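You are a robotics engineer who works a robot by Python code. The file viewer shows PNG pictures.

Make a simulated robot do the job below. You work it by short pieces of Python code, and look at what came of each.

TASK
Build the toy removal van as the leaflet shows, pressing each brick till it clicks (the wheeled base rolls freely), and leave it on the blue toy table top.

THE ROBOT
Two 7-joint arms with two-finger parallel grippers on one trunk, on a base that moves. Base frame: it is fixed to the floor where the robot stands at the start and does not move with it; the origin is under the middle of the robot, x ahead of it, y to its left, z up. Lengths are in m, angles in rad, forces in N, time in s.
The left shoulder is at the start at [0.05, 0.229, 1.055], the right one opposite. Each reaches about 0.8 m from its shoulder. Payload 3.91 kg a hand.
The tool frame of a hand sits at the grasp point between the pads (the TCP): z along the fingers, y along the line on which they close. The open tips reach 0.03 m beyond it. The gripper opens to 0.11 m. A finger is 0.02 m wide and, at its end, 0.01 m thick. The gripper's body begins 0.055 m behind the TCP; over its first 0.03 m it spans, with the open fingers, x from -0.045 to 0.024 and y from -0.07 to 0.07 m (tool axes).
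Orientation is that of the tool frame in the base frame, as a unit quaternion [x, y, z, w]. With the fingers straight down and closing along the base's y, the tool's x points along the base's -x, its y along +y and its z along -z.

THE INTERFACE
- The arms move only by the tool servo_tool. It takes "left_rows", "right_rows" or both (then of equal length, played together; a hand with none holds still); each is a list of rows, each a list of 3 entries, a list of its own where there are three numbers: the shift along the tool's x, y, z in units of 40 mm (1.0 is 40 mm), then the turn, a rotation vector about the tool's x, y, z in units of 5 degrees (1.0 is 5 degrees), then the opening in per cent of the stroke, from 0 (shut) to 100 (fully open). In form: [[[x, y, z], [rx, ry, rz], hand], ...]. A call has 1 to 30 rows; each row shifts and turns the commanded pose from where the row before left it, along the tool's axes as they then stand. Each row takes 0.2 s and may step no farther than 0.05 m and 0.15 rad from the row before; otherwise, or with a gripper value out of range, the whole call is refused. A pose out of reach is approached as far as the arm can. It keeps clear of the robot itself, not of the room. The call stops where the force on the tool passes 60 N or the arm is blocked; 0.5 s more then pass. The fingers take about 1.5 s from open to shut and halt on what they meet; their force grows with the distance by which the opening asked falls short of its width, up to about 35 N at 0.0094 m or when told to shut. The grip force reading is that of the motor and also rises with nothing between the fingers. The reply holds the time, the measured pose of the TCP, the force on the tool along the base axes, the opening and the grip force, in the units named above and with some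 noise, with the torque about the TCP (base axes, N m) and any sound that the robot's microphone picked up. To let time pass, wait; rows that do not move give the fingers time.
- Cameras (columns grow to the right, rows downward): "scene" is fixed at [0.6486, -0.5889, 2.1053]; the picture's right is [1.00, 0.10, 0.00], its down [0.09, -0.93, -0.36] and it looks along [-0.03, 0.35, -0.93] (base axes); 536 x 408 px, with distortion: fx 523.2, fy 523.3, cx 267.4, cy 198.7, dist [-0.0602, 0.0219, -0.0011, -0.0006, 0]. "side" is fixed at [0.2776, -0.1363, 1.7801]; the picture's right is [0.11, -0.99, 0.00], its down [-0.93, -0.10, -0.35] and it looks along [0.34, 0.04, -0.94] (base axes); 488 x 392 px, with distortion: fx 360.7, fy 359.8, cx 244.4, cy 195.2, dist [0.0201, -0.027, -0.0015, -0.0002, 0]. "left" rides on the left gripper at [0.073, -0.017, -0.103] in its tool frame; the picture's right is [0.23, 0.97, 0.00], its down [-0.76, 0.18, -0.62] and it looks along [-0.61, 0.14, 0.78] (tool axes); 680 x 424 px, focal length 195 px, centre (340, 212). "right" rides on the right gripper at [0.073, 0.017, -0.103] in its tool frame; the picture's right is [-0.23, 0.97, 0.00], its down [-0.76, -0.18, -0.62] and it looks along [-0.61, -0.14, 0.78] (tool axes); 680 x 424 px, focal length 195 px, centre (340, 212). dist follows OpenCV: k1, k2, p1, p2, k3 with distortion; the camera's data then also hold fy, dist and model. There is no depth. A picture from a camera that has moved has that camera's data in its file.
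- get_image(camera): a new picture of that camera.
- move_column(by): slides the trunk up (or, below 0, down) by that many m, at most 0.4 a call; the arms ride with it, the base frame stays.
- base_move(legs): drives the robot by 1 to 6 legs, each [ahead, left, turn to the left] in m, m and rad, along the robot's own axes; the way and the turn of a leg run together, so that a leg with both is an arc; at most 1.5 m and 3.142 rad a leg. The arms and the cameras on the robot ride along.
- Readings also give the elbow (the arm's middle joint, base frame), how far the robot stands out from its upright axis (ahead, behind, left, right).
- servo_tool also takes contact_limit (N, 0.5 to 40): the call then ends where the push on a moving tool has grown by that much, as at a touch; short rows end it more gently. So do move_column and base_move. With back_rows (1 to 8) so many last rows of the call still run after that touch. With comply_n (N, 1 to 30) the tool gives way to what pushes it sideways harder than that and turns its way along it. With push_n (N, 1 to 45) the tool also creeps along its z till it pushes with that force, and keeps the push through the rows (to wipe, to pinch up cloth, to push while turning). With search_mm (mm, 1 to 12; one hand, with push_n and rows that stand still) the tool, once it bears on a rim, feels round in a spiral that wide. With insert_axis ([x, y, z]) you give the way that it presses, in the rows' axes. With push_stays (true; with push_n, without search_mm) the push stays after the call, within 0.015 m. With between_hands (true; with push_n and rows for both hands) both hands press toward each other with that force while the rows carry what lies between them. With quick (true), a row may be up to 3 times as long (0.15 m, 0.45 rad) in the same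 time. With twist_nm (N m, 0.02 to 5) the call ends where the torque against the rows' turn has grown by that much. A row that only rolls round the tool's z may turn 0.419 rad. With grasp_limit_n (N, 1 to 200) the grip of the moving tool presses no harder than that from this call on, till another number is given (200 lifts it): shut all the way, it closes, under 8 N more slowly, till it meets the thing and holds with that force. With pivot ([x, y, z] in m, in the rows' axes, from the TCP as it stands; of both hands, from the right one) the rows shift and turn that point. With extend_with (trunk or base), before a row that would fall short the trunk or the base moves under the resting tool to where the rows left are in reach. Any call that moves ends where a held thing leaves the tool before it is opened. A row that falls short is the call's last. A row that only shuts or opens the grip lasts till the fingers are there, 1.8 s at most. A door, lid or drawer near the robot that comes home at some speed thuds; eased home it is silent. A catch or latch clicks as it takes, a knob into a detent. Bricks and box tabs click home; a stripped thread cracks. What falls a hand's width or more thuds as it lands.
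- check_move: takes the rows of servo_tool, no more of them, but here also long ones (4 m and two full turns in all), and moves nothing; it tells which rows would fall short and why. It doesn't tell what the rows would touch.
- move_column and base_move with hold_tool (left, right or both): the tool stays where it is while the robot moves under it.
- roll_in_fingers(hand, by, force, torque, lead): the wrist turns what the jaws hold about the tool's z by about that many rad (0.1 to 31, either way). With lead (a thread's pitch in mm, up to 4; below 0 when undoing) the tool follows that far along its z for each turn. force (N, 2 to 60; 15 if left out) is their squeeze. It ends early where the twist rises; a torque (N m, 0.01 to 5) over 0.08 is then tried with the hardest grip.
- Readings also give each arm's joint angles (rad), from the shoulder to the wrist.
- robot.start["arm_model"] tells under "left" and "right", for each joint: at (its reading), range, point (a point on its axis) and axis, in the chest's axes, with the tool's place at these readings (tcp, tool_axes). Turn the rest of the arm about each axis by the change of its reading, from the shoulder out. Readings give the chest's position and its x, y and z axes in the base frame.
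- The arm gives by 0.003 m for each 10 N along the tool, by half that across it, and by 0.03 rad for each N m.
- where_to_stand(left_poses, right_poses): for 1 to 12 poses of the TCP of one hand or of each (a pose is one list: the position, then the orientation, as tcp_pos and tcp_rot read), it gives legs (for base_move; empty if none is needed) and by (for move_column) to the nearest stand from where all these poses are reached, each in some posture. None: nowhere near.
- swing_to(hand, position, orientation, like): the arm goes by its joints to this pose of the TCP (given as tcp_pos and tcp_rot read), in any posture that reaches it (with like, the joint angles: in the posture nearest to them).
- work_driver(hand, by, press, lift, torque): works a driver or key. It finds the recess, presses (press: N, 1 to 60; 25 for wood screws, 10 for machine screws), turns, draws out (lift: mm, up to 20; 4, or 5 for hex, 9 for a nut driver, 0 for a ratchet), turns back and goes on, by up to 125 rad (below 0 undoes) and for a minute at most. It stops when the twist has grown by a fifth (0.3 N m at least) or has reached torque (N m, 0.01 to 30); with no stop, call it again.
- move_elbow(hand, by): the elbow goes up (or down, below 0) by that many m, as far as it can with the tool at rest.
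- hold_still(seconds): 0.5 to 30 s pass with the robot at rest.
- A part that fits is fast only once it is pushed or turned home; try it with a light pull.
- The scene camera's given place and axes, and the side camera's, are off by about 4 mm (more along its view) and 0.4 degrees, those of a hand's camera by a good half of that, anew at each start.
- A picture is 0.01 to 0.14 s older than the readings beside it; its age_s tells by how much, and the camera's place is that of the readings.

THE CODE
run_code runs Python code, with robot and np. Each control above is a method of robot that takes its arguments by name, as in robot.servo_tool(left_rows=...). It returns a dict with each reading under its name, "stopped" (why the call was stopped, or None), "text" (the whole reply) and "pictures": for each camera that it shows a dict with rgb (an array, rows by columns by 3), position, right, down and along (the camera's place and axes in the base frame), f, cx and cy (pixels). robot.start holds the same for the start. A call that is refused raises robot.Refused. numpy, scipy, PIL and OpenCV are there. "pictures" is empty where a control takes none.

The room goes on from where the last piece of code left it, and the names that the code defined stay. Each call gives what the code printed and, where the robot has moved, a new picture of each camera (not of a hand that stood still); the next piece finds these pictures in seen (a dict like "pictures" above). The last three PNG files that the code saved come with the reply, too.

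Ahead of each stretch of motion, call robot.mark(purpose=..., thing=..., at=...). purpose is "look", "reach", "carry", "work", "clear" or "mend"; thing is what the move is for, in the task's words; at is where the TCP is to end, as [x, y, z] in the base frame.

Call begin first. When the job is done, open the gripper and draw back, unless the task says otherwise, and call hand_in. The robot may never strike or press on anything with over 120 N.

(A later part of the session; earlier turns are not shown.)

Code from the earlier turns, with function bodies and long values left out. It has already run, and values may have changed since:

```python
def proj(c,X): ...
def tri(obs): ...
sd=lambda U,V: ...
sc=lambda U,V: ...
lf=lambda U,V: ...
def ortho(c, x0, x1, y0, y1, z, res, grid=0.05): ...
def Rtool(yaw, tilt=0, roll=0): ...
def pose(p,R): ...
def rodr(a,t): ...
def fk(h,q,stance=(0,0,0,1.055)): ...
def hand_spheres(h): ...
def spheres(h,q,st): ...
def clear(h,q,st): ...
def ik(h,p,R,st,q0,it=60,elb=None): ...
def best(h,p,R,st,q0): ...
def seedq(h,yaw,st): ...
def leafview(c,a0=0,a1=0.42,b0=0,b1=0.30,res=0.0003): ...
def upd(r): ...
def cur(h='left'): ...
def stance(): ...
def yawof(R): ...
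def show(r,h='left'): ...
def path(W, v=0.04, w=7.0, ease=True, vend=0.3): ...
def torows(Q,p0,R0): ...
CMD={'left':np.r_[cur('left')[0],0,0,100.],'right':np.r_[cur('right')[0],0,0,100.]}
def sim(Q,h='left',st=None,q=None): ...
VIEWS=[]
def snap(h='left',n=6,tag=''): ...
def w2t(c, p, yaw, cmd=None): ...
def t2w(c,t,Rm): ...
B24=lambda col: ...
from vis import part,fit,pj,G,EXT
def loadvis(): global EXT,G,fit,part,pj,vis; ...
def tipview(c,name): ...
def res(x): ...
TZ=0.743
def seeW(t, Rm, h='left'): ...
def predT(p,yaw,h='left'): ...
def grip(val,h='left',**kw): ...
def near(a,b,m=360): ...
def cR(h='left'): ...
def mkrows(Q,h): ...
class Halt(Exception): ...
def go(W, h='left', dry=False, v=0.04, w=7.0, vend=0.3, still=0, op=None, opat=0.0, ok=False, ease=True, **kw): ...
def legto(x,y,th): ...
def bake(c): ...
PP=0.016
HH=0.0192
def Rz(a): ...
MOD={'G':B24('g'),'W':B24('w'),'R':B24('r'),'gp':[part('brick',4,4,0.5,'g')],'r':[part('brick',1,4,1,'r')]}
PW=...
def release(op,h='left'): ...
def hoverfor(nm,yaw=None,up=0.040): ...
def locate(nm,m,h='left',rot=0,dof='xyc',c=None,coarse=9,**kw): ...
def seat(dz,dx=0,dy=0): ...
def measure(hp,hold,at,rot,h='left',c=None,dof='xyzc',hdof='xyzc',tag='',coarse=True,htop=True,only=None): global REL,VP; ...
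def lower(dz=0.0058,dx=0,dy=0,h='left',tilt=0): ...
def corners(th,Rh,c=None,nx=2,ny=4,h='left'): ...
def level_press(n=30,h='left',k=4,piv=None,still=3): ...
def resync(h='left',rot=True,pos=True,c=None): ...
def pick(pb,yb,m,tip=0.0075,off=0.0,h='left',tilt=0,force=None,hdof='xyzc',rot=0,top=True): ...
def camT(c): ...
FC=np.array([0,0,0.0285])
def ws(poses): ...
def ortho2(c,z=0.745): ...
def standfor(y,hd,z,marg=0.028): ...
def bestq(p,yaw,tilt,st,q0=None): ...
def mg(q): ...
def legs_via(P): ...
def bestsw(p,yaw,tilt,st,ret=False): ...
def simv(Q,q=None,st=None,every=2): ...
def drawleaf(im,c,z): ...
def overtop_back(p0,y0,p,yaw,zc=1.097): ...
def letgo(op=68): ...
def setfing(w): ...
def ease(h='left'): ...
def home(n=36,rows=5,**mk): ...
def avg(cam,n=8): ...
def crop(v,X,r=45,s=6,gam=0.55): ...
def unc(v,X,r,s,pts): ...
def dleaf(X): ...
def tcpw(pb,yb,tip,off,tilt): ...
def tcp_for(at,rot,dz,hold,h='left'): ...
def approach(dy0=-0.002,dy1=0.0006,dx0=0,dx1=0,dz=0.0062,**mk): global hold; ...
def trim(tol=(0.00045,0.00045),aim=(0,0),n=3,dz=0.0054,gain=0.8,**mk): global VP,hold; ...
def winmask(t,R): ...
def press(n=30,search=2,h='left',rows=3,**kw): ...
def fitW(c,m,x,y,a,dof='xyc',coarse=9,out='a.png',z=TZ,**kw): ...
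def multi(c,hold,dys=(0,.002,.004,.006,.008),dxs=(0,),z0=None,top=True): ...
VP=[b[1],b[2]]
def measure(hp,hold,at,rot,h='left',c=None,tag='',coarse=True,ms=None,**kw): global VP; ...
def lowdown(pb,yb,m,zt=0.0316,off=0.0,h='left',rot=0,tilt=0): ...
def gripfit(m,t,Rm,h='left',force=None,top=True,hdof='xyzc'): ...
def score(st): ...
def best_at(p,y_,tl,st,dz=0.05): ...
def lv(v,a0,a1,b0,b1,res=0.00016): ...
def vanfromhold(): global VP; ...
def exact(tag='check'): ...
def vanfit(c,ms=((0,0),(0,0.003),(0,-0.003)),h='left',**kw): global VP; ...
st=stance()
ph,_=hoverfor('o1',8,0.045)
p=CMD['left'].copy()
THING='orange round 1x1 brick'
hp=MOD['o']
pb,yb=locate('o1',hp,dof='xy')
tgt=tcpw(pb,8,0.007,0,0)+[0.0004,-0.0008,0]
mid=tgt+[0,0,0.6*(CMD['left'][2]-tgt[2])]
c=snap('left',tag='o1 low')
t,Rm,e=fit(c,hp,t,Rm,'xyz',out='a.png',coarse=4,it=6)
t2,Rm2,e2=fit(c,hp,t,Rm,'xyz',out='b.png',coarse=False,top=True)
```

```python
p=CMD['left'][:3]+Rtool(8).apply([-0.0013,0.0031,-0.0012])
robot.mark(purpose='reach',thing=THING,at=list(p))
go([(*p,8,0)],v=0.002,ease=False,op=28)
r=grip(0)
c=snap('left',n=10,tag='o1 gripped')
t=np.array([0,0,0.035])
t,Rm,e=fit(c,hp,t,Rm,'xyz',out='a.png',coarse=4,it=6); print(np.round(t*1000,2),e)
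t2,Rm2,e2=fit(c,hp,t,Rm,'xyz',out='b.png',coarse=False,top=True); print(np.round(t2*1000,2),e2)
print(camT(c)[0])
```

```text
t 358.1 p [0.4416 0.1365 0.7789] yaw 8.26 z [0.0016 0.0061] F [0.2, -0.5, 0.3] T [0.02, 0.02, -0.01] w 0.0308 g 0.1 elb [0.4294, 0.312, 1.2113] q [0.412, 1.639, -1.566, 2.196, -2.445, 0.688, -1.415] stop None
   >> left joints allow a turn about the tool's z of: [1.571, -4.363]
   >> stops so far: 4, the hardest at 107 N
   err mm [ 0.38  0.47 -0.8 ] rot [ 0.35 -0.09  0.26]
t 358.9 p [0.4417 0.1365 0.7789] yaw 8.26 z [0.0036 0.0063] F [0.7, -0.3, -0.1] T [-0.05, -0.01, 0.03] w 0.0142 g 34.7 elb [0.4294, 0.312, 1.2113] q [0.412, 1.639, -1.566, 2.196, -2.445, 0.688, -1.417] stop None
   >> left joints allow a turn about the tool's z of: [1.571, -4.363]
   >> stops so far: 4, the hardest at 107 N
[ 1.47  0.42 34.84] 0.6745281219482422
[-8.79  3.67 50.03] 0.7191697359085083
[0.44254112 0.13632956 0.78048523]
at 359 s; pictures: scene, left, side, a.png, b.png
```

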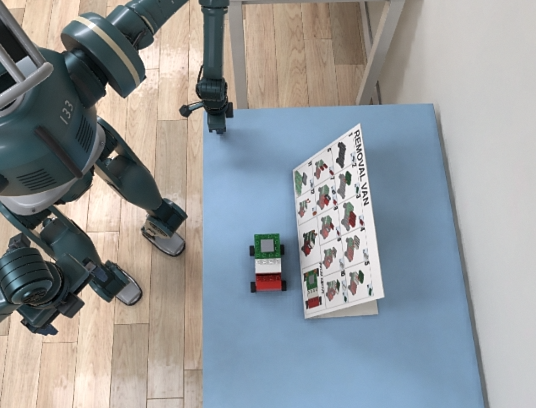

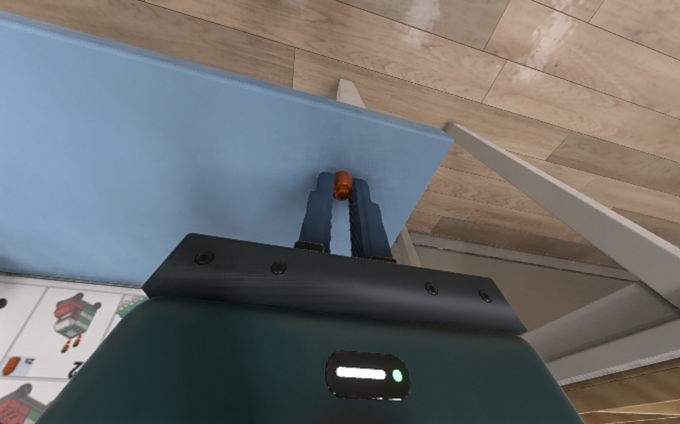

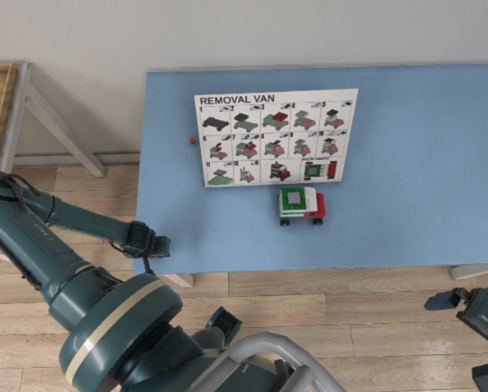

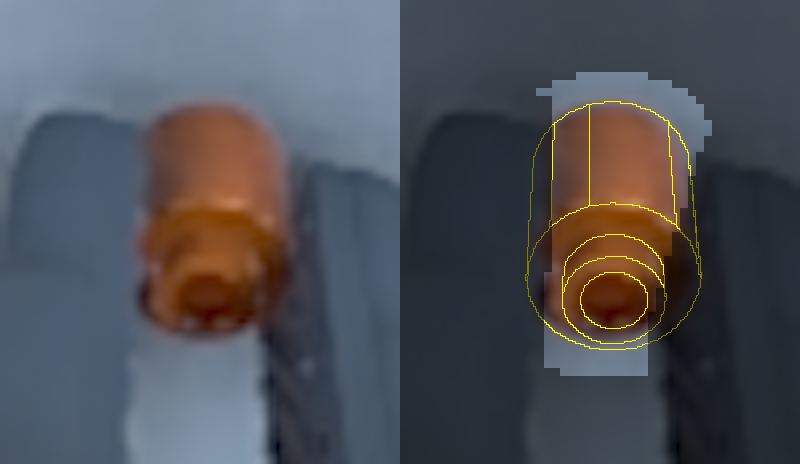

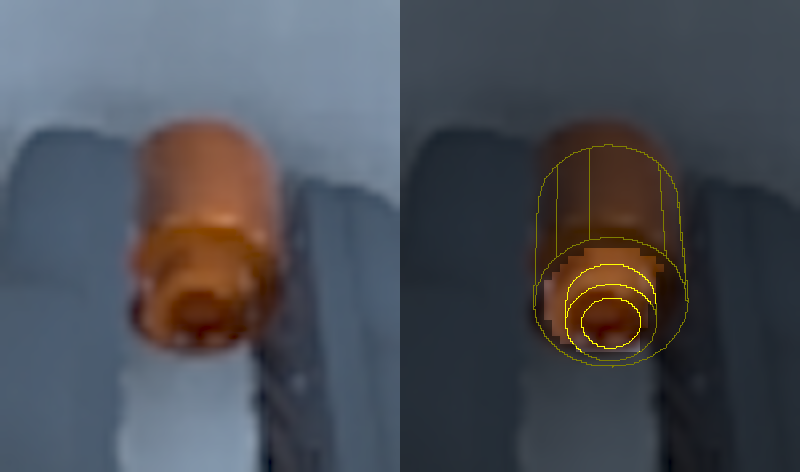

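```python
clow=[v for v in VIEWS if v.get('tag')=='o1 low'][-1]; cg=c
print(clow.keys())
import cv2
from scipy.ndimage import map_coordinates
def toolproj(c,P):
    pt,Rt=camT(c); return proj(c,pt+Rt.apply(np.atleast_2d(P)))
def prof(c,t,kind='bottom',R=0.0078,H=0.0192,angs=np.radians(np.arange(-40,41,10)),a0=None):
    # radial profile across an arc of the brick, in mm of radius
    cam=np.array([0.073,-0.017,-0.103]); d=cam[:2]-t[:2]; a0=np.arctan2(d[1],d[0])+(0 if kind=='bottom' else np.pi)
    rs=np.arange(-0.003,0.00301,0.0001); out=[]
    for a in angs+a0:
        P=np.c_[t[0]+(R+rs)*np.cos(a),t[1]+(R+rs)*np.sin(a),np.full(len(rs),t[2]-(0 if kind=='bottom' else H))]
        uv=toolproj(c,P); im=c['rgb'].astype(float)
        out.append(np.stack([map_coordinates(im[...,k],[uv[:,1],uv[:,0]],order=3) for k in range(3)],1))
    return rs,np.mean(out,0)
def edgepos(rs,p):
    res=[]
    for s in (p[:,0]-p[:,2],p@[0.299,0.587,0.114],p[:,2]):
        a,b=s[:8].mean(),s[-8:].mean(); f=(s-a)/(b-a); i=np.argmin(abs(f[10:-10]-0.5))+10
        res.append((round(rs[i]*1000,2),round(b-a)))
    return res
for nm,cc,t_ in (('low',clow,np.array([-1.16,3.34,33.68])/1000),('grip',cg,np.array([1.47,0.42,34.84])/1000),('grip',cg,np.array([2.13,0.15,35.9])/1000)):
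    for k in ('bottom','top'): print(nm,k,edgepos(*prof(cc,t_,k)))
A=np.hstack([cv2.resize(x['rgb'][165:215,322:368].astype(np.uint8),None,fx=14,fy=14,interpolation=cv2.INTER_CUBIC) for x in (clow,cg)])
from PIL import Image
Image.fromarray((255*(A/255.)**0.7).astype(np.uint8)).save('a.png')
```

```text
dict_keys(['position', 'right', 'down', 'along', 'f', 'cx', 'cy', 'age_s', 'rgb', 'tcp', 'R', 'tag', 'hand', 'w', 'q'])
low bottom [(np.float64(-2.0), -38), (np.float64(-2.0), 22), (np.float64(-2.0), 41)]
low top [(np.float64(1.5), -88), (np.float64(0.3), 22), (np.float64(0.9), 71)]
grip bottom [(np.float64(-2.0), -45), (np.float64(-2.0), 24), (np.float64(-2.0), 46)]
grip top [(np.float64(0.8), -76), (np.float64(1.6), 33), (np.float64(1.3), 73)]
grip bottom [(np.float64(-2.0), -13), (np.float64(-0.2), 11), (np.float64(-0.5), 18)]
grip top [(np.float64(0.7), -60), (np.float64(-2.0), 4), (np.float64(1.8), 37)]
at 359 s; pictures: a.png
```

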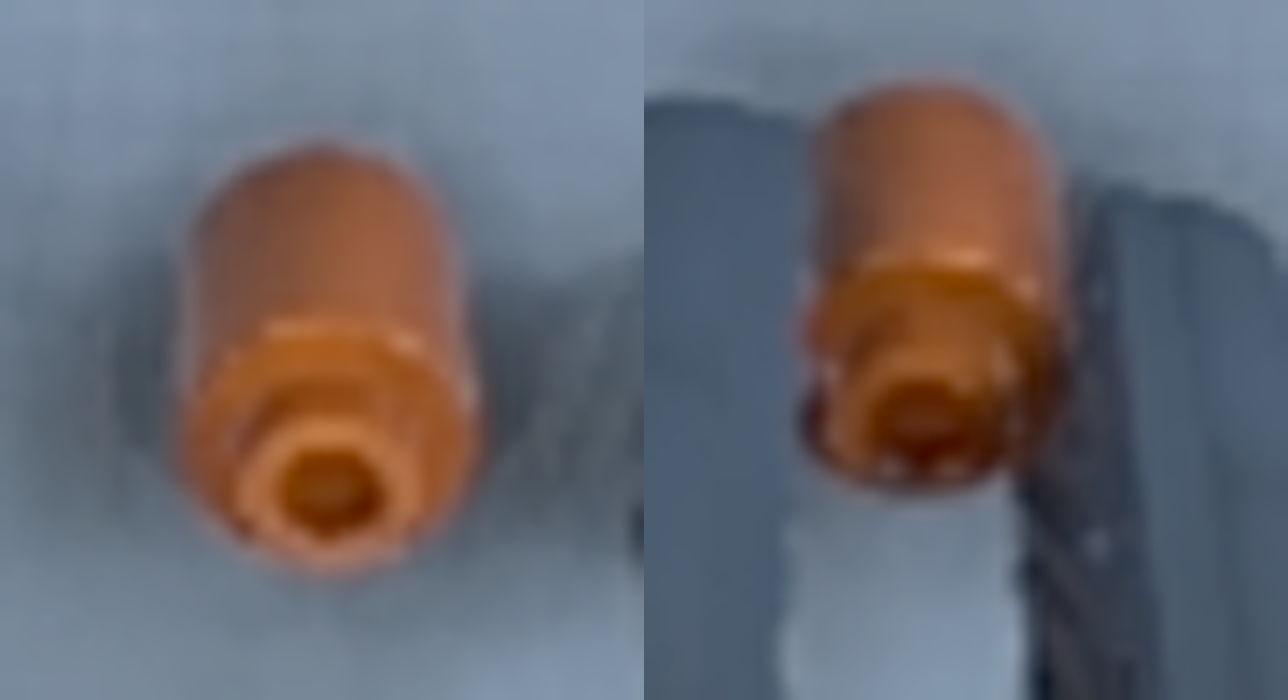

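```python
def toolproj(c,P):
    u=pj(np.atleast_2d(P)); 
    if isinstance(u,tuple): u=u[0]
    return np.array(u)[:,:2]
print(pj(np.array([[0,0,0.03]])), proj(cg,camT(cg)[0]+camT(cg)[1].apply([[0,0,0.03]])))
import matplotlib; matplotlib.use('Agg')
for nm,cc,t_ in (('low',clow,np.array([-1.16,3.34,33.68])/1000),('low',clow,np.array([-1.67,3.47,34.54])/1000),('grip',cg,np.array([1.47,0.42,34.84])/1000),('grip',cg,np.array([2.13,0.15,35.9])/1000)):
    for k in ('bottom','top'): print(nm,k,edgepos(*prof(cc,t_,k)))
```

```text
[[341.40324219 184.20045221]] [[339.77769278 180.59592153]]
Traceback (most recent call last):
  File "code189", line 6, in <module>
    import matplotlib; matplotlib.use('Agg')
    ^^^^^^^^^^^^^^^^^
ModuleNotFoundError: No module named 'matplotlib'
at 359 s; pictures: none, as the robot has not moved
```

```python
for nm,cc,t_ in (('low',clow,np.array([-1.16,3.34,33.68])/1000),('low',clow,np.array([-1.67,3.47,34.54])/1000),('grip',cg,np.array([1.47,0.42,34.84])/1000),('grip',cg,np.array([2.13,0.15,35.9])/1000)):
    for k in ('bottom','top'): print(nm,np.round(t_*1000,2),k,edgepos(*prof(cc,t_,k)))
def overlay(c,ts,name,box=(322,165,368,215),s=14,R=0.0078,H=0.0192,gam=0.7):
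    x0,y0,x1,y1=box; out=[]
    for t in ts:
        im=cv2.resize(c['rgb'][y0:y1,x0:x1].astype(np.float32),None,fx=s,fy=s,interpolation=cv2.INTER_CUBIC); im=np.ascontiguousarray((255*np.clip(im/255,0,1)**gam).astype(np.uint8))
        a=np.linspace(0,2*np.pi,60)
        for r_,z_ in ((R,0),(R,H),(0.0048,H+0.004),(0.003,H+0.004)):
            uv=toolproj(c,np.c_[t[0]+r_*np.cos(a),t[1]+r_*np.sin(a),np.full(60,t[2]-z_)])
            for u in uv: cv2.circle(im,tuple(np.round((u-[x0,y0]+0.5)*s-0.5).astype(int).tolist()),1,(255,255,0),-1)
        out.append(im)
    Image.fromarray(np.hstack(out)).save(name)
overlay(clow,[np.array([-1.16,3.34,33.68])/1000,np.array([-1.67,3.47,34.54])/1000],'a.png')
overlay(cg,[np.array([1.47,0.42,34.84])/1000,np.array([2.13,0.15,35.9])/1000],'b.png')
```

```text
low [-1.16  3.34 33.68] bottom [(np.float64(-0.1), -103), (np.float64(0.3), 33), (np.float64(0.1), 86)]
low [-1.16  3.34 33.68] top [(np.float64(-0.8), -113), (np.float64(1.2), 8), (np.float64(-1.0), 65)]
low [-1.67  3.47 34.54] bottom [(np.float64(-0.0), -103), (np.float64(0.3), 32), (np.float64(0.1), 85)]
low [-1.67  3.47 34.54] top [(np.float64(-0.7), -114), (np.float64(-0.1), 10), (np.float64(-1.0), 67)]
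grip [ 1.47  0.42 34.84] bottom [(np.float64(-0.1), -105), (np.float64(0.4), 28), (np.float64(0.2), 82)]
grip [ 1.47  0.42 34.84] top [(np.float64(-1.2), -57), (np.float64(-1.4), 43), (np.float64(-1.3), 72)]
grip [ 2.13  0.15 35.9 ] bottom [(np.float64(-1.0), -98), (np.float64(-0.7), 35), (np.float64(-0.9), 85)]
grip [ 2.13  0.15 35.9 ] top [(np.float64(-0.1), -69), (np.float64(-0.2), 49), (np.float64(-0.2), 84)]
at 359 s; pictures: a.png, b.png
```

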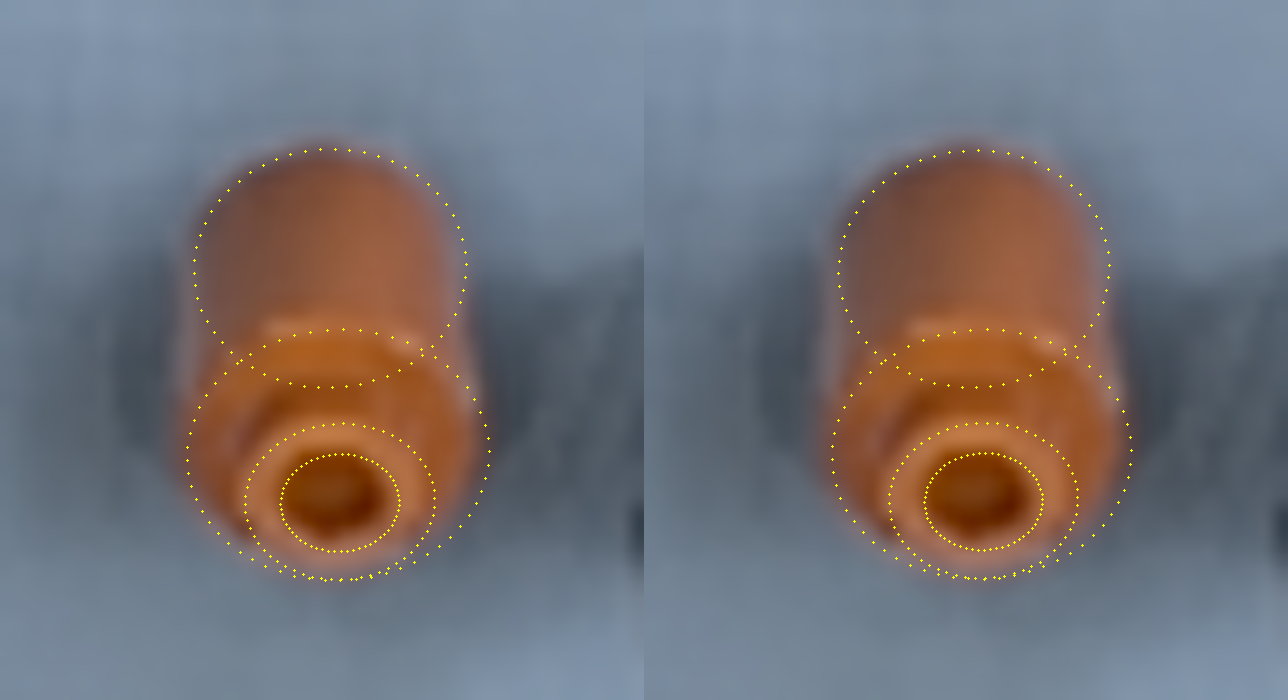

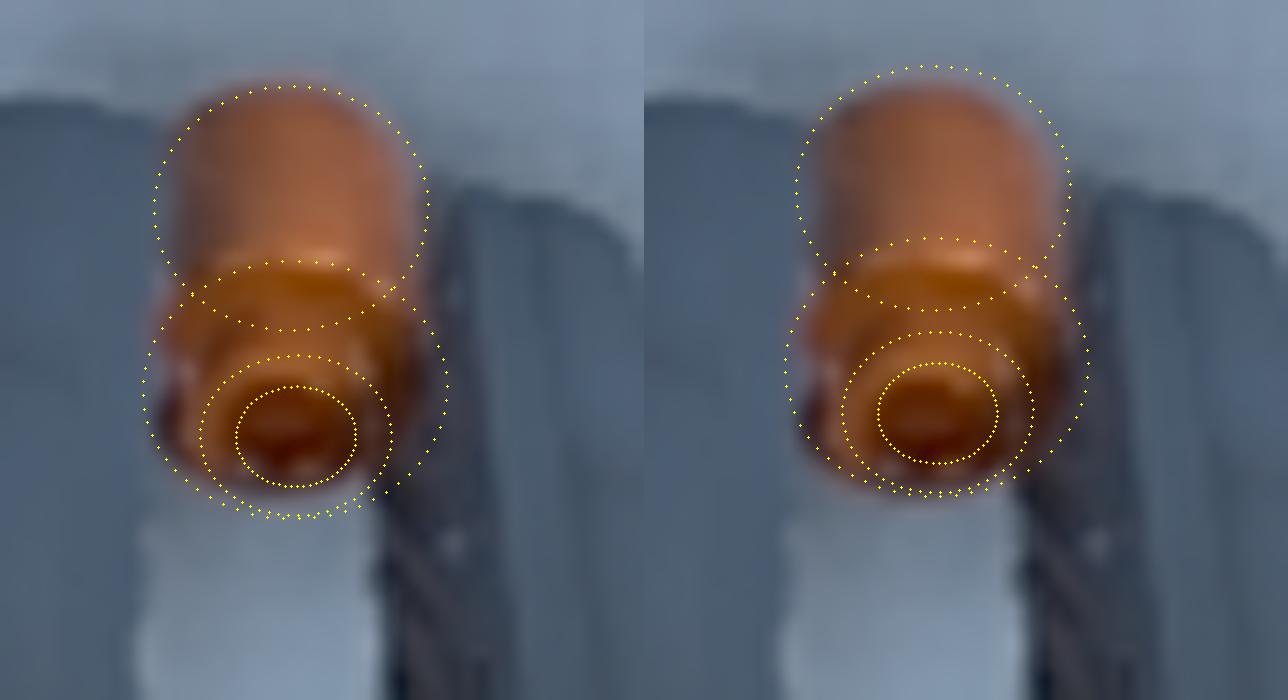

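```python
def toolproj(c,P): return np.array(pj(np.atleast_2d(P)))[:,:2]-0.5
Rm0=(Rtool(8).inv()*Rz(8)).as_matrix(); print(np.round(Rm0,3))
hold=(np.array([1.15,0.32,35.4])/1000,Rm0)
at=(1.5*PP,3.5*PP,4*HH+0.0064); rot=0
VP[0][2]=0.7778
p1,yaw=seat(0.015,0,-0.001); print(p1,yaw)
p=CMD['left']
robot.mark(purpose='carry',thing=THING,at=list(p1))
go([(p[0],p[1],0.81,8,0),(0.48,0.05,0.89,8,0),(0.59,-0.14,0.93,yaw,0),(*(p1+[0,0,0.006]),yaw,0),(*p1,yaw,0)])
c=snap('left',n=8,tag='o1 above')
hold=measure(hp,hold,at,rot,c=c,hdof='',coarse=5,ms=[(0,0),(0,0.003),(0,-0.003)])
overlay(c,[hold[0]],'a.png',box=(300,150,390,230),s=10)
```

```text
[[-1. -0.  0.]
 [ 0.  1. -0.]
 [ 0.  0. -1.]]
[ 0.63789367 -0.20908897  0.9114    ] 7.893004264840502
t 362.2 p [ 0.6398 -0.2084  0.9107] yaw 8.26 z [0.0036 0.0063] F [-0.6, 0.6, -0.6] T [-0.02, -0.03, -0.03] w 0.0142 g 34.6 elb [0.5486, 0.0776, 1.0965] q [1.091, 0.675, -1.185, 1.496, -1.948, 1.616, -1.672] stop None
   >> left joints allow a turn about the tool's z of: [1.396, -4.887]
   >> stops so far: 4, the hardest at 107 N
   err mm [ 1.91  0.69 -0.7 ] rot [ 0.36 -0.21  0.37]
starts [0.47, 0.81, 0.99] van moved [ 0.27  0.72 -1.96]
van [ 0.6209 -0.266   0.7753] [8.09 0.   0.  ] moved [ 0.11  0.01 -0.55] e 0.42
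held [ 1.15  0.32 35.4 ] e 0.00  off its seat (van axes, mm) [-0.29 -1.76 17.51] angles [-0.2  0.   0. ]
at 362 s; pictures: scene, left, side, b.png, a.png
```

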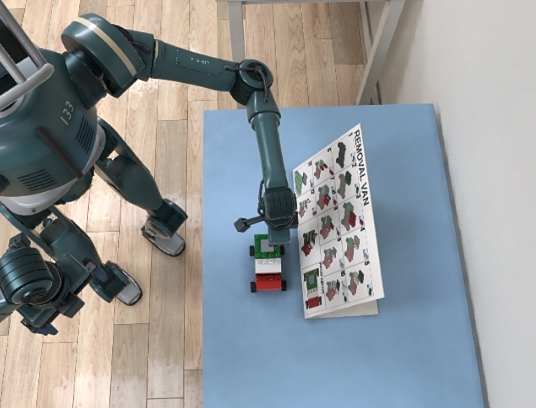

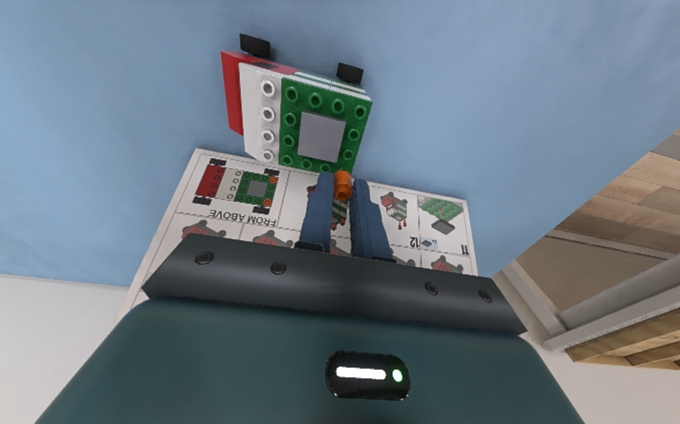

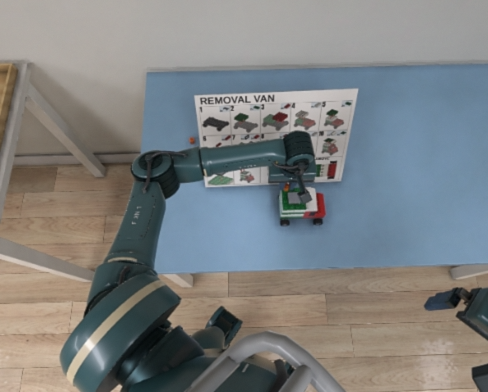

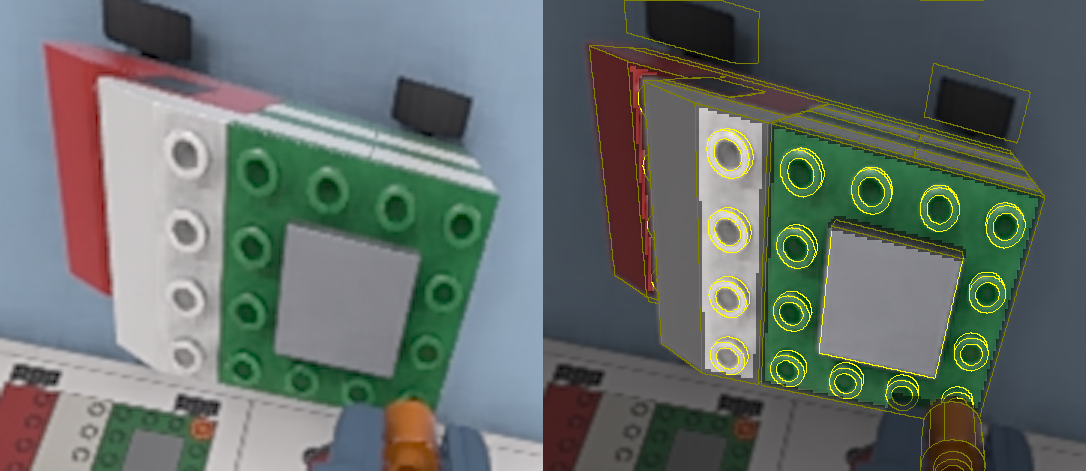

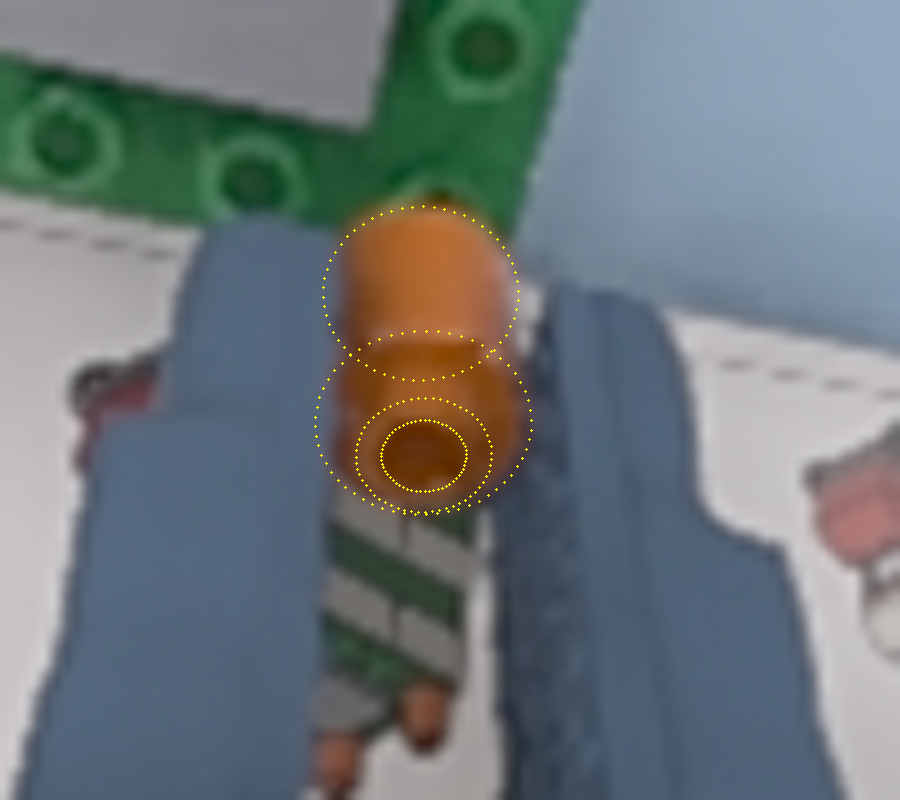

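```python
approach(dy0=-0.001,dy1=0.0004,dx0=0,dx1=0,dz=0.0066,hdof='',ms=[(0,0),(0,0.003)])
overlay(VIEWS[-1],[hold[0]],'a.png',box=(300,150,390,230),s=10)
```

```text
t 363.3 p [ 0.6385 -0.2073  0.899 ] yaw 8.26 z [0.0016 0.0061] F [0.2, 0.3, -0.7] T [-0.01, -0.03, 0.01] w 0.0142 g 34.9 elb [0.5462, 0.0769, 1.0922] q [1.072, 0.677, -1.194, 1.492, -1.958, 1.59, -1.674] stop None
   >> left joints allow a turn about the tool's z of: [1.396, -5.061]
   >> stops so far: 4, the hardest at 107 N
   err mm [ 0.62 -0.39 -1.49] rot [ 0.35 -0.09  0.17]
starts [0.58, 0.98] van moved [0.84 0.16 1.41]
van [ 0.6222 -0.2658  0.7762] [8.23 0.   0.  ] moved [ 0.5   0.01 -0.52] e 0.43
held [ 1.15  0.32 35.4 ] e 0.00  off its seat (van axes, mm) [-1.21  0.36  5.7 ] angles [-0.14  0.    0.  ]
at 363 s; pictures: scene, left, side, b.png, a.png
```

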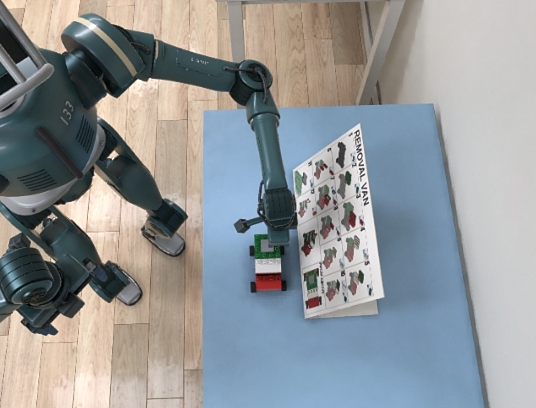

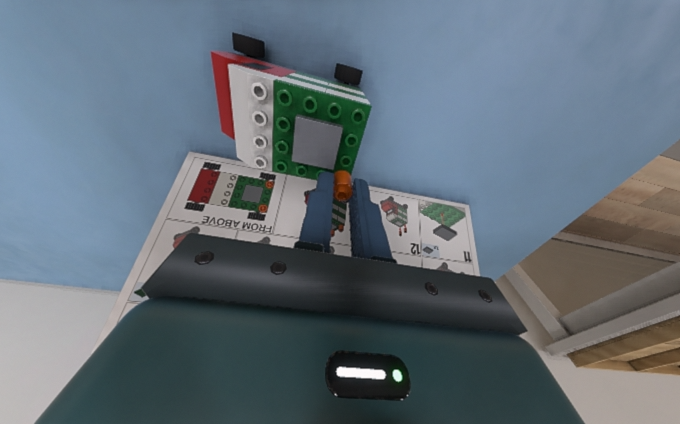

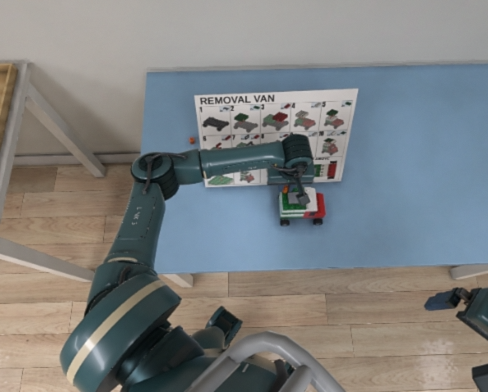

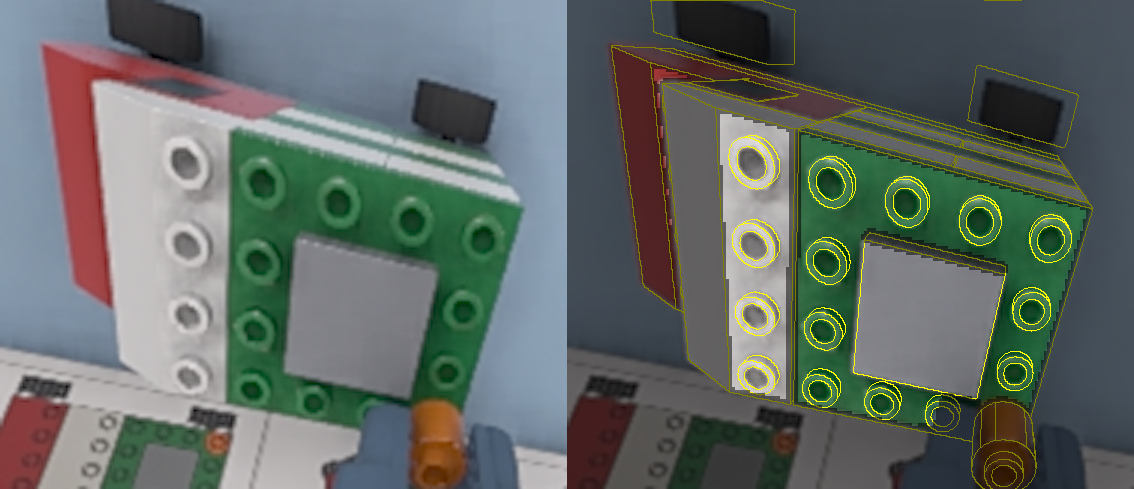

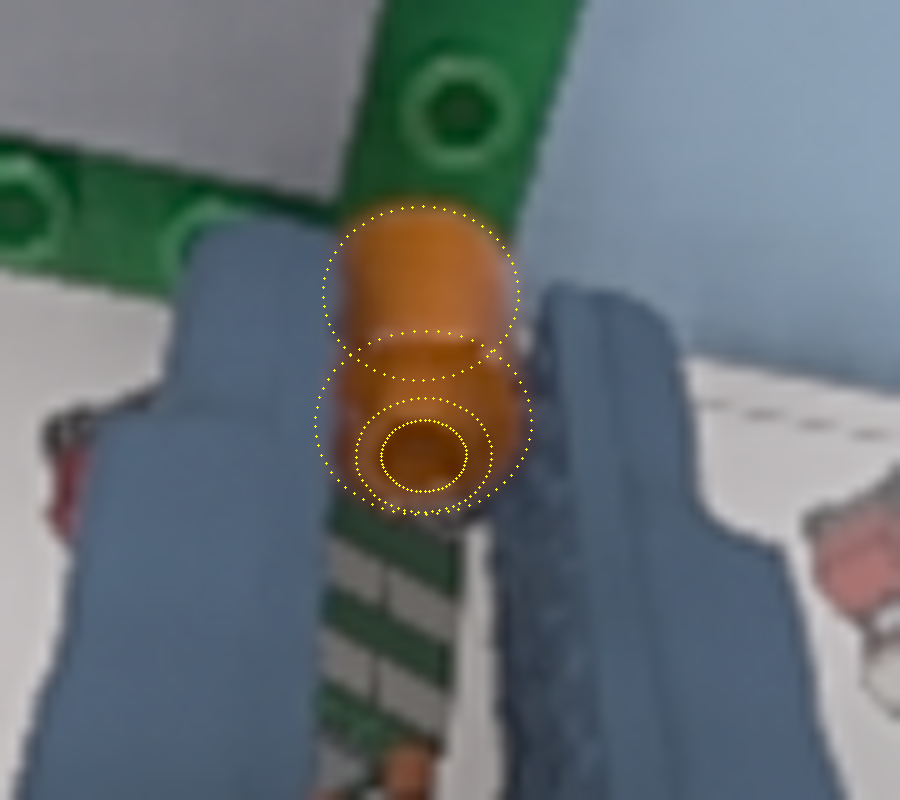

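```python
print(trim(tol=(0.0004,0.0004),n=3,dz=0.0054,hdof='',ms=[(0,0)]))
```

```text
t 363.9 p [ 0.6393 -0.2073  0.8992] yaw 8.38 z [0.0016 0.0061] F [0.5, -0.2, 0.4] T [0.02, -0.03, 0.03] w 0.0142 g 35.5 elb [0.5494, 0.0795, 1.0953] q [1.073, 0.674, -1.194, 1.484, -1.958, 1.59, -1.679] stop None
   >> left joints allow a turn about the tool's z of: [1.396, -5.061]
   >> stops so far: 4, the hardest at 107 N
   err mm [ 0.42 -0.25 -1.29] rot [ 0.35 -0.09  0.28]
starts [0.43] van moved [-0.54  0.5   0.14]
van [ 0.6217 -0.2653  0.7764] [8.24 0.   0.  ] moved [-0.02  0.01  0.03] e 0.43
held [ 1.15  0.32 35.4 ] e 0.00  off its seat (van axes, mm) [ 0.24 -0.51  5.54] angles [-0.15  0.    0.  ]
t 364.1 p [ 0.6394 -0.2073  0.8992] yaw 8.38 z [0.0016 0.0061] F [-0.1, 0.6, 0.1] T [-0.01, 0.0, -0.03] w 0.0142 g 35.2 elb [0.5494, 0.0795, 1.0953] q [1.073, 0.674, -1.194, 1.484, -1.958, 1.59, -1.679] stop None
   >> left joints allow a turn about the tool's z of: [1.396, -5.061]
   >> stops so far: 4, the hardest at 107 N
   err mm [ 0.78 -0.62 -1.29] rot [ 0.35 -0.09  0.28]
starts [0.43] van moved [-0.43  0.4   0.08]
van [ 0.6212 -0.2649  0.7765] [8.27 0.   0.  ] moved [-0.01  0.01  0.02] e 0.43
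held [ 1.15  0.32 35.4 ] e 0.00  off its seat (van axes, mm) [ 0.45 -0.58  5.43] angles [-0.18  0.    0.  ]
t 364.5 p [ 0.6371 -0.2064  0.8995] yaw 8.15 z [0.0017 0.0041] F [0.3, 1.0, 0.3] T [0.01, -0.01, 0.02] w 0.0142 g 35.2 elb [0.5442, 0.0819, 1.0951] q [1.072, 0.677, -1.194, 1.491, -1.958, 1.59, -1.676] stop None
   >> left joints allow a turn about the tool's z of: [1.396, -5.061]
   >> stops so far: 4, the hardest at 107 N
   err mm [-1.1  -0.13 -0.99] rot [ 0.24 -0.1   0.05]
starts [0.44] van moved [ 0.8  -0.45 -0.3 ]
van [ 0.622  -0.2653  0.7761] [8.28 0.   0.  ] moved [ 0.02 -0.   -0.04] e 0.43
held [ 1.15  0.32 35.4 ] e 0.00  off its seat (van axes, mm) [-0.65  0.45  5.77] angles [-0.19  0.    0.  ]
False
at 365 s; pictures: scene, side, b.png
```

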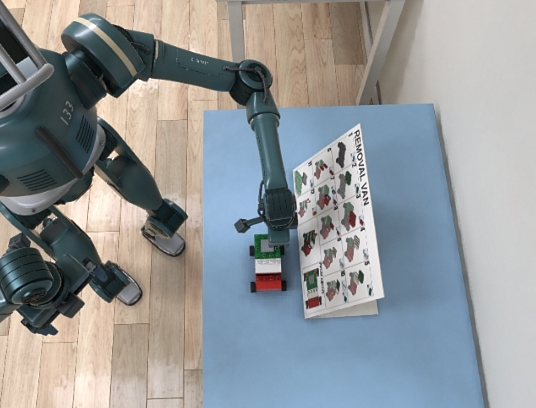

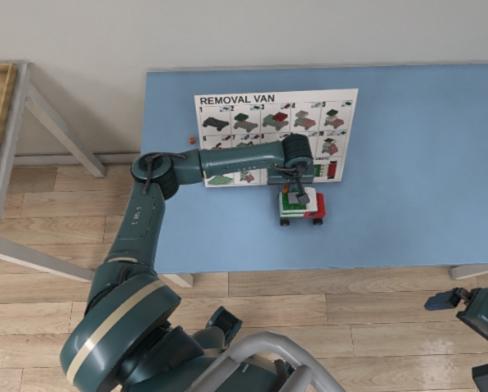

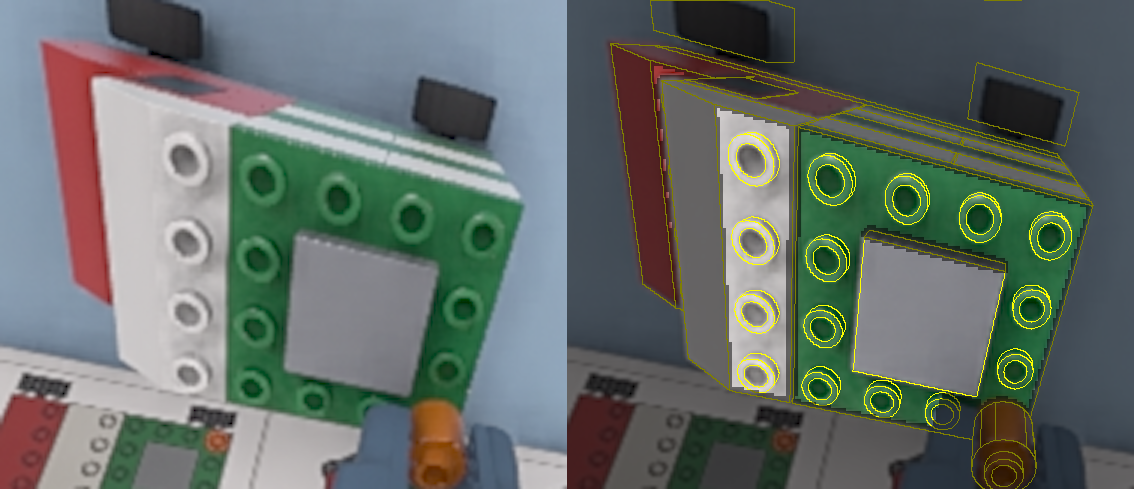

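```python
print(trim(tol=(0.0004,0.00045),n=1,dz=0.0048,gain=0.45,hdof='',ms=[(0,0)]))
```

```text
t 365.0 p [ 0.6379 -0.2063  0.8976] yaw 8.15 z [0.0017 0.0041] F [-0.6, 0.8, 0.7] T [0.02, -0.03, 0.01] w 0.0142 g 34.3 elb [0.5465, 0.0801, 1.0911] q [1.07, 0.677, -1.196, 1.489, -1.96, 1.588, -1.676] stop None
   >> left joints allow a turn about the tool's z of: [1.396, -5.061]
   >> stops so far: 4, the hardest at 107 N
   err mm [-0.62  0.13 -2.21] rot [ 0.24 -0.1   0.05]
starts [0.42] van moved [ 0.23 -0.3   0.49]
van [ 0.6223 -0.2656  0.7766] [8.23 0.   0.  ] moved [-0.01 -0.    0.03] e 0.42
held [ 1.15  0.32 35.4 ] e 0.00  off its seat (van axes, mm) [-0.58  0.6   4.57] angles [-0.14  0.    0.  ]
False
at 365 s; pictures: scene, side, b.png
```

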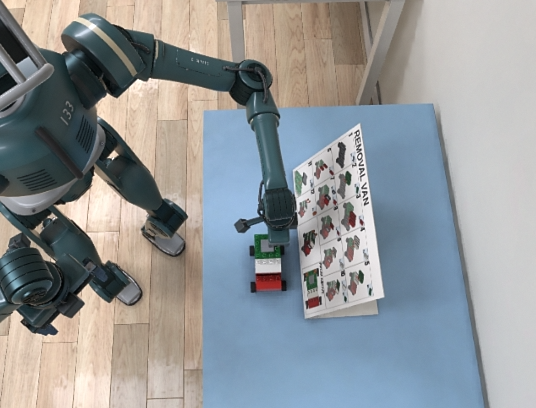

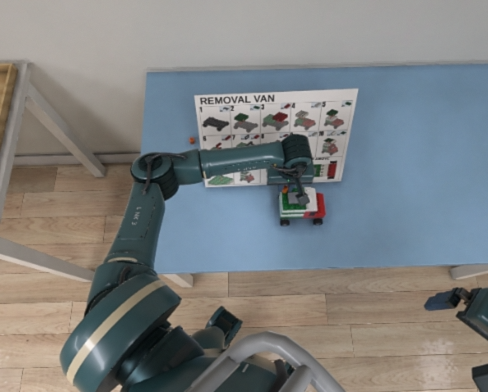

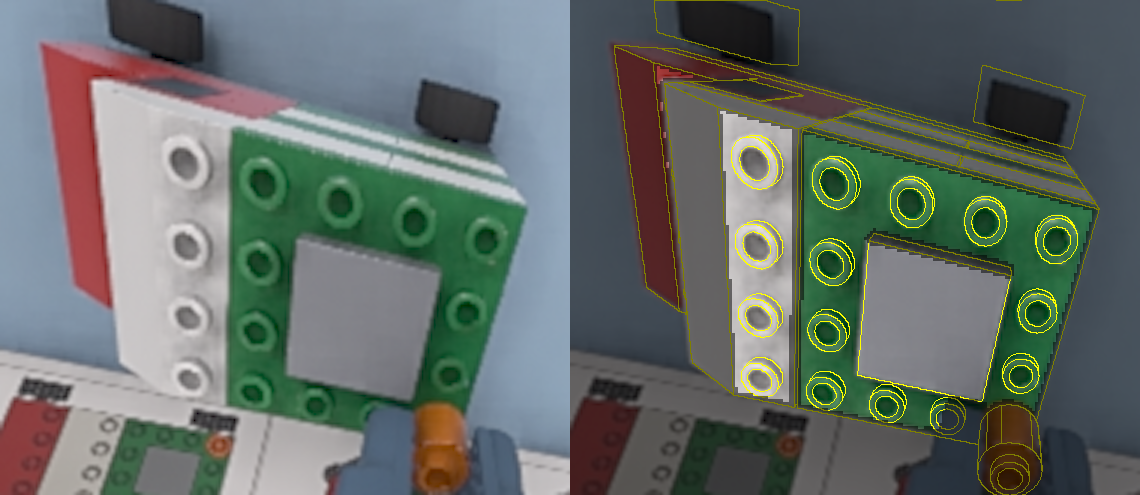

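```python
okk=trim(tol=(0.0004,0.00045),n=1,dz=0.0048,gain=0.6,hdof='',ms=[(0,0)])
print(okk,REL)
if np.hypot(*REL[:2])<0.00062:
    ok=home(9,5,hdof='',ms=[(0,0),(0,-0.002)])
```

```text
t 365.3 p [ 0.6379 -0.2063  0.8976] yaw 8.15 z [0.0037 0.0043] F [1.0, -0.2, 1.0] T [-0.02, 0.01, -0.01] w 0.0142 g 35.0 elb [0.5465, 0.0801, 1.0911] q [1.07, 0.677, -1.196, 1.489, -1.96, 1.587, -1.677] stop None
   >> left joints allow a turn about the tool's z of: [1.396, -5.061]
   >> stops so far: 4, the hardest at 107 N
   err mm [-1.01  0.44 -2.21] rot [ 0.24 -0.21  0.05]
starts [0.42] van moved [ 0.38 -0.29 -0.  ]
van [ 0.6226 -0.2659  0.7766] [8.24 0.   0.  ] moved [ 0.01 -0.01  0.01] e 0.42
held [ 1.15  0.32 35.4 ] e 0.00  off its seat (van axes, mm) [-0.57  0.59  4.56] angles [-0.14  0.    0.  ]
False [-0.00056781  0.0005941   0.00456495]
at 365 s; pictures: scene, side, b.png
```

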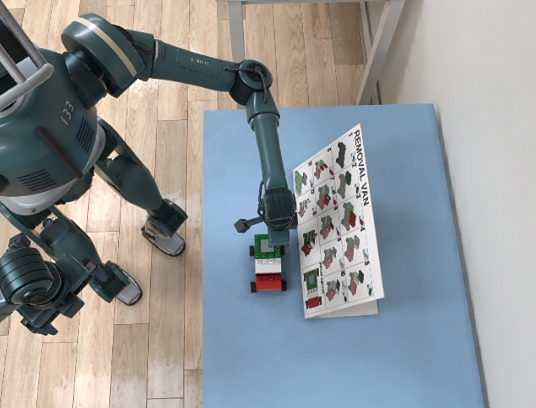

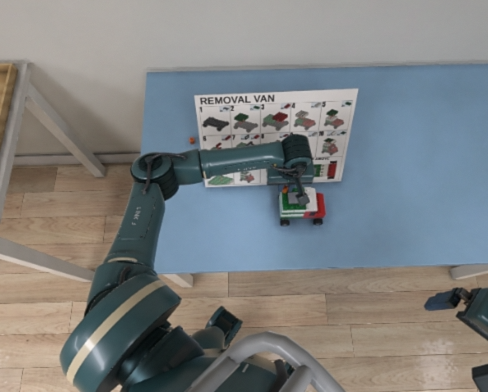

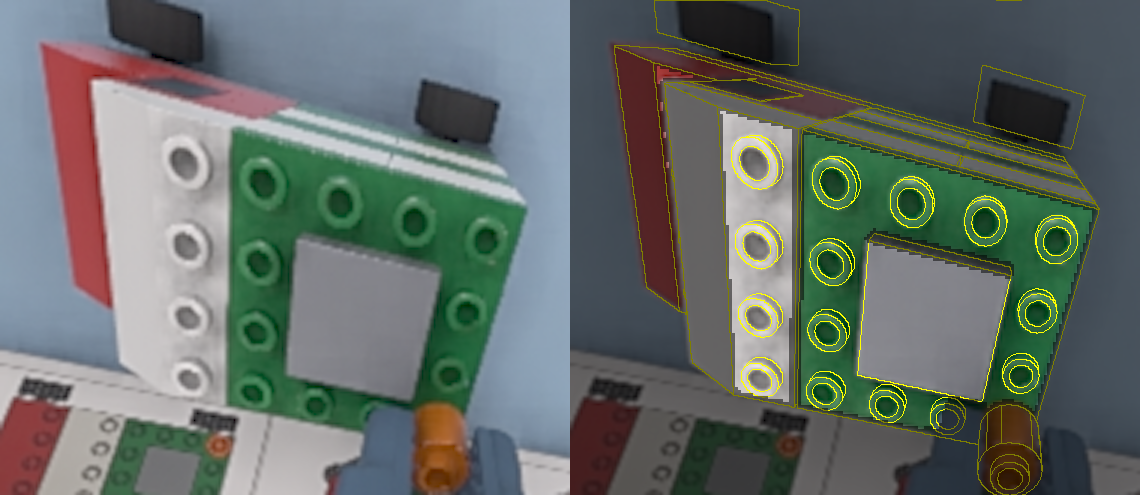

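```python
ok=home(9,5,hdof='',ms=[(0,0),(0,-0.002)])
overlay(VIEWS[-1],[hold[0]],'a.png',box=(300,150,390,230),s=10)
```

```text
t 366.5 p [ 0.6378 -0.2074  0.899 ] yaw 8.26 z [0.006  0.0004] F [-0.8, 0.8, 9.2] T [-0.06, -0.04, 0.0] w 0.0142 g 35.4 elb [0.5465, 0.0801, 1.0911] q [1.068, 0.677, -1.194, 1.487, -1.962, 1.581, -1.677] stop None
   >> left joints allow a turn about the tool's z of: [1.396, -5.061]
   >> stops so far: 4, the hardest at 107 N
   moved mm [-0.1 -1.1  1.4] [-0.14, 0.02, 7.66]
starts [0.41, 0.41] van moved [-0.06 -1.11  1.2 ]
van [ 0.6226 -0.2671  0.7779] [8.2 0.  0. ] moved [-0.01  0.    0.04] e 0.41
held [ 1.15  0.32 35.4 ] e 0.00  off its seat (van axes, mm) [-0.63  0.62  4.73] angles [-0.11  0.    0.  ]
no click
at 367 s; pictures: scene, side, b.png, a.png
```

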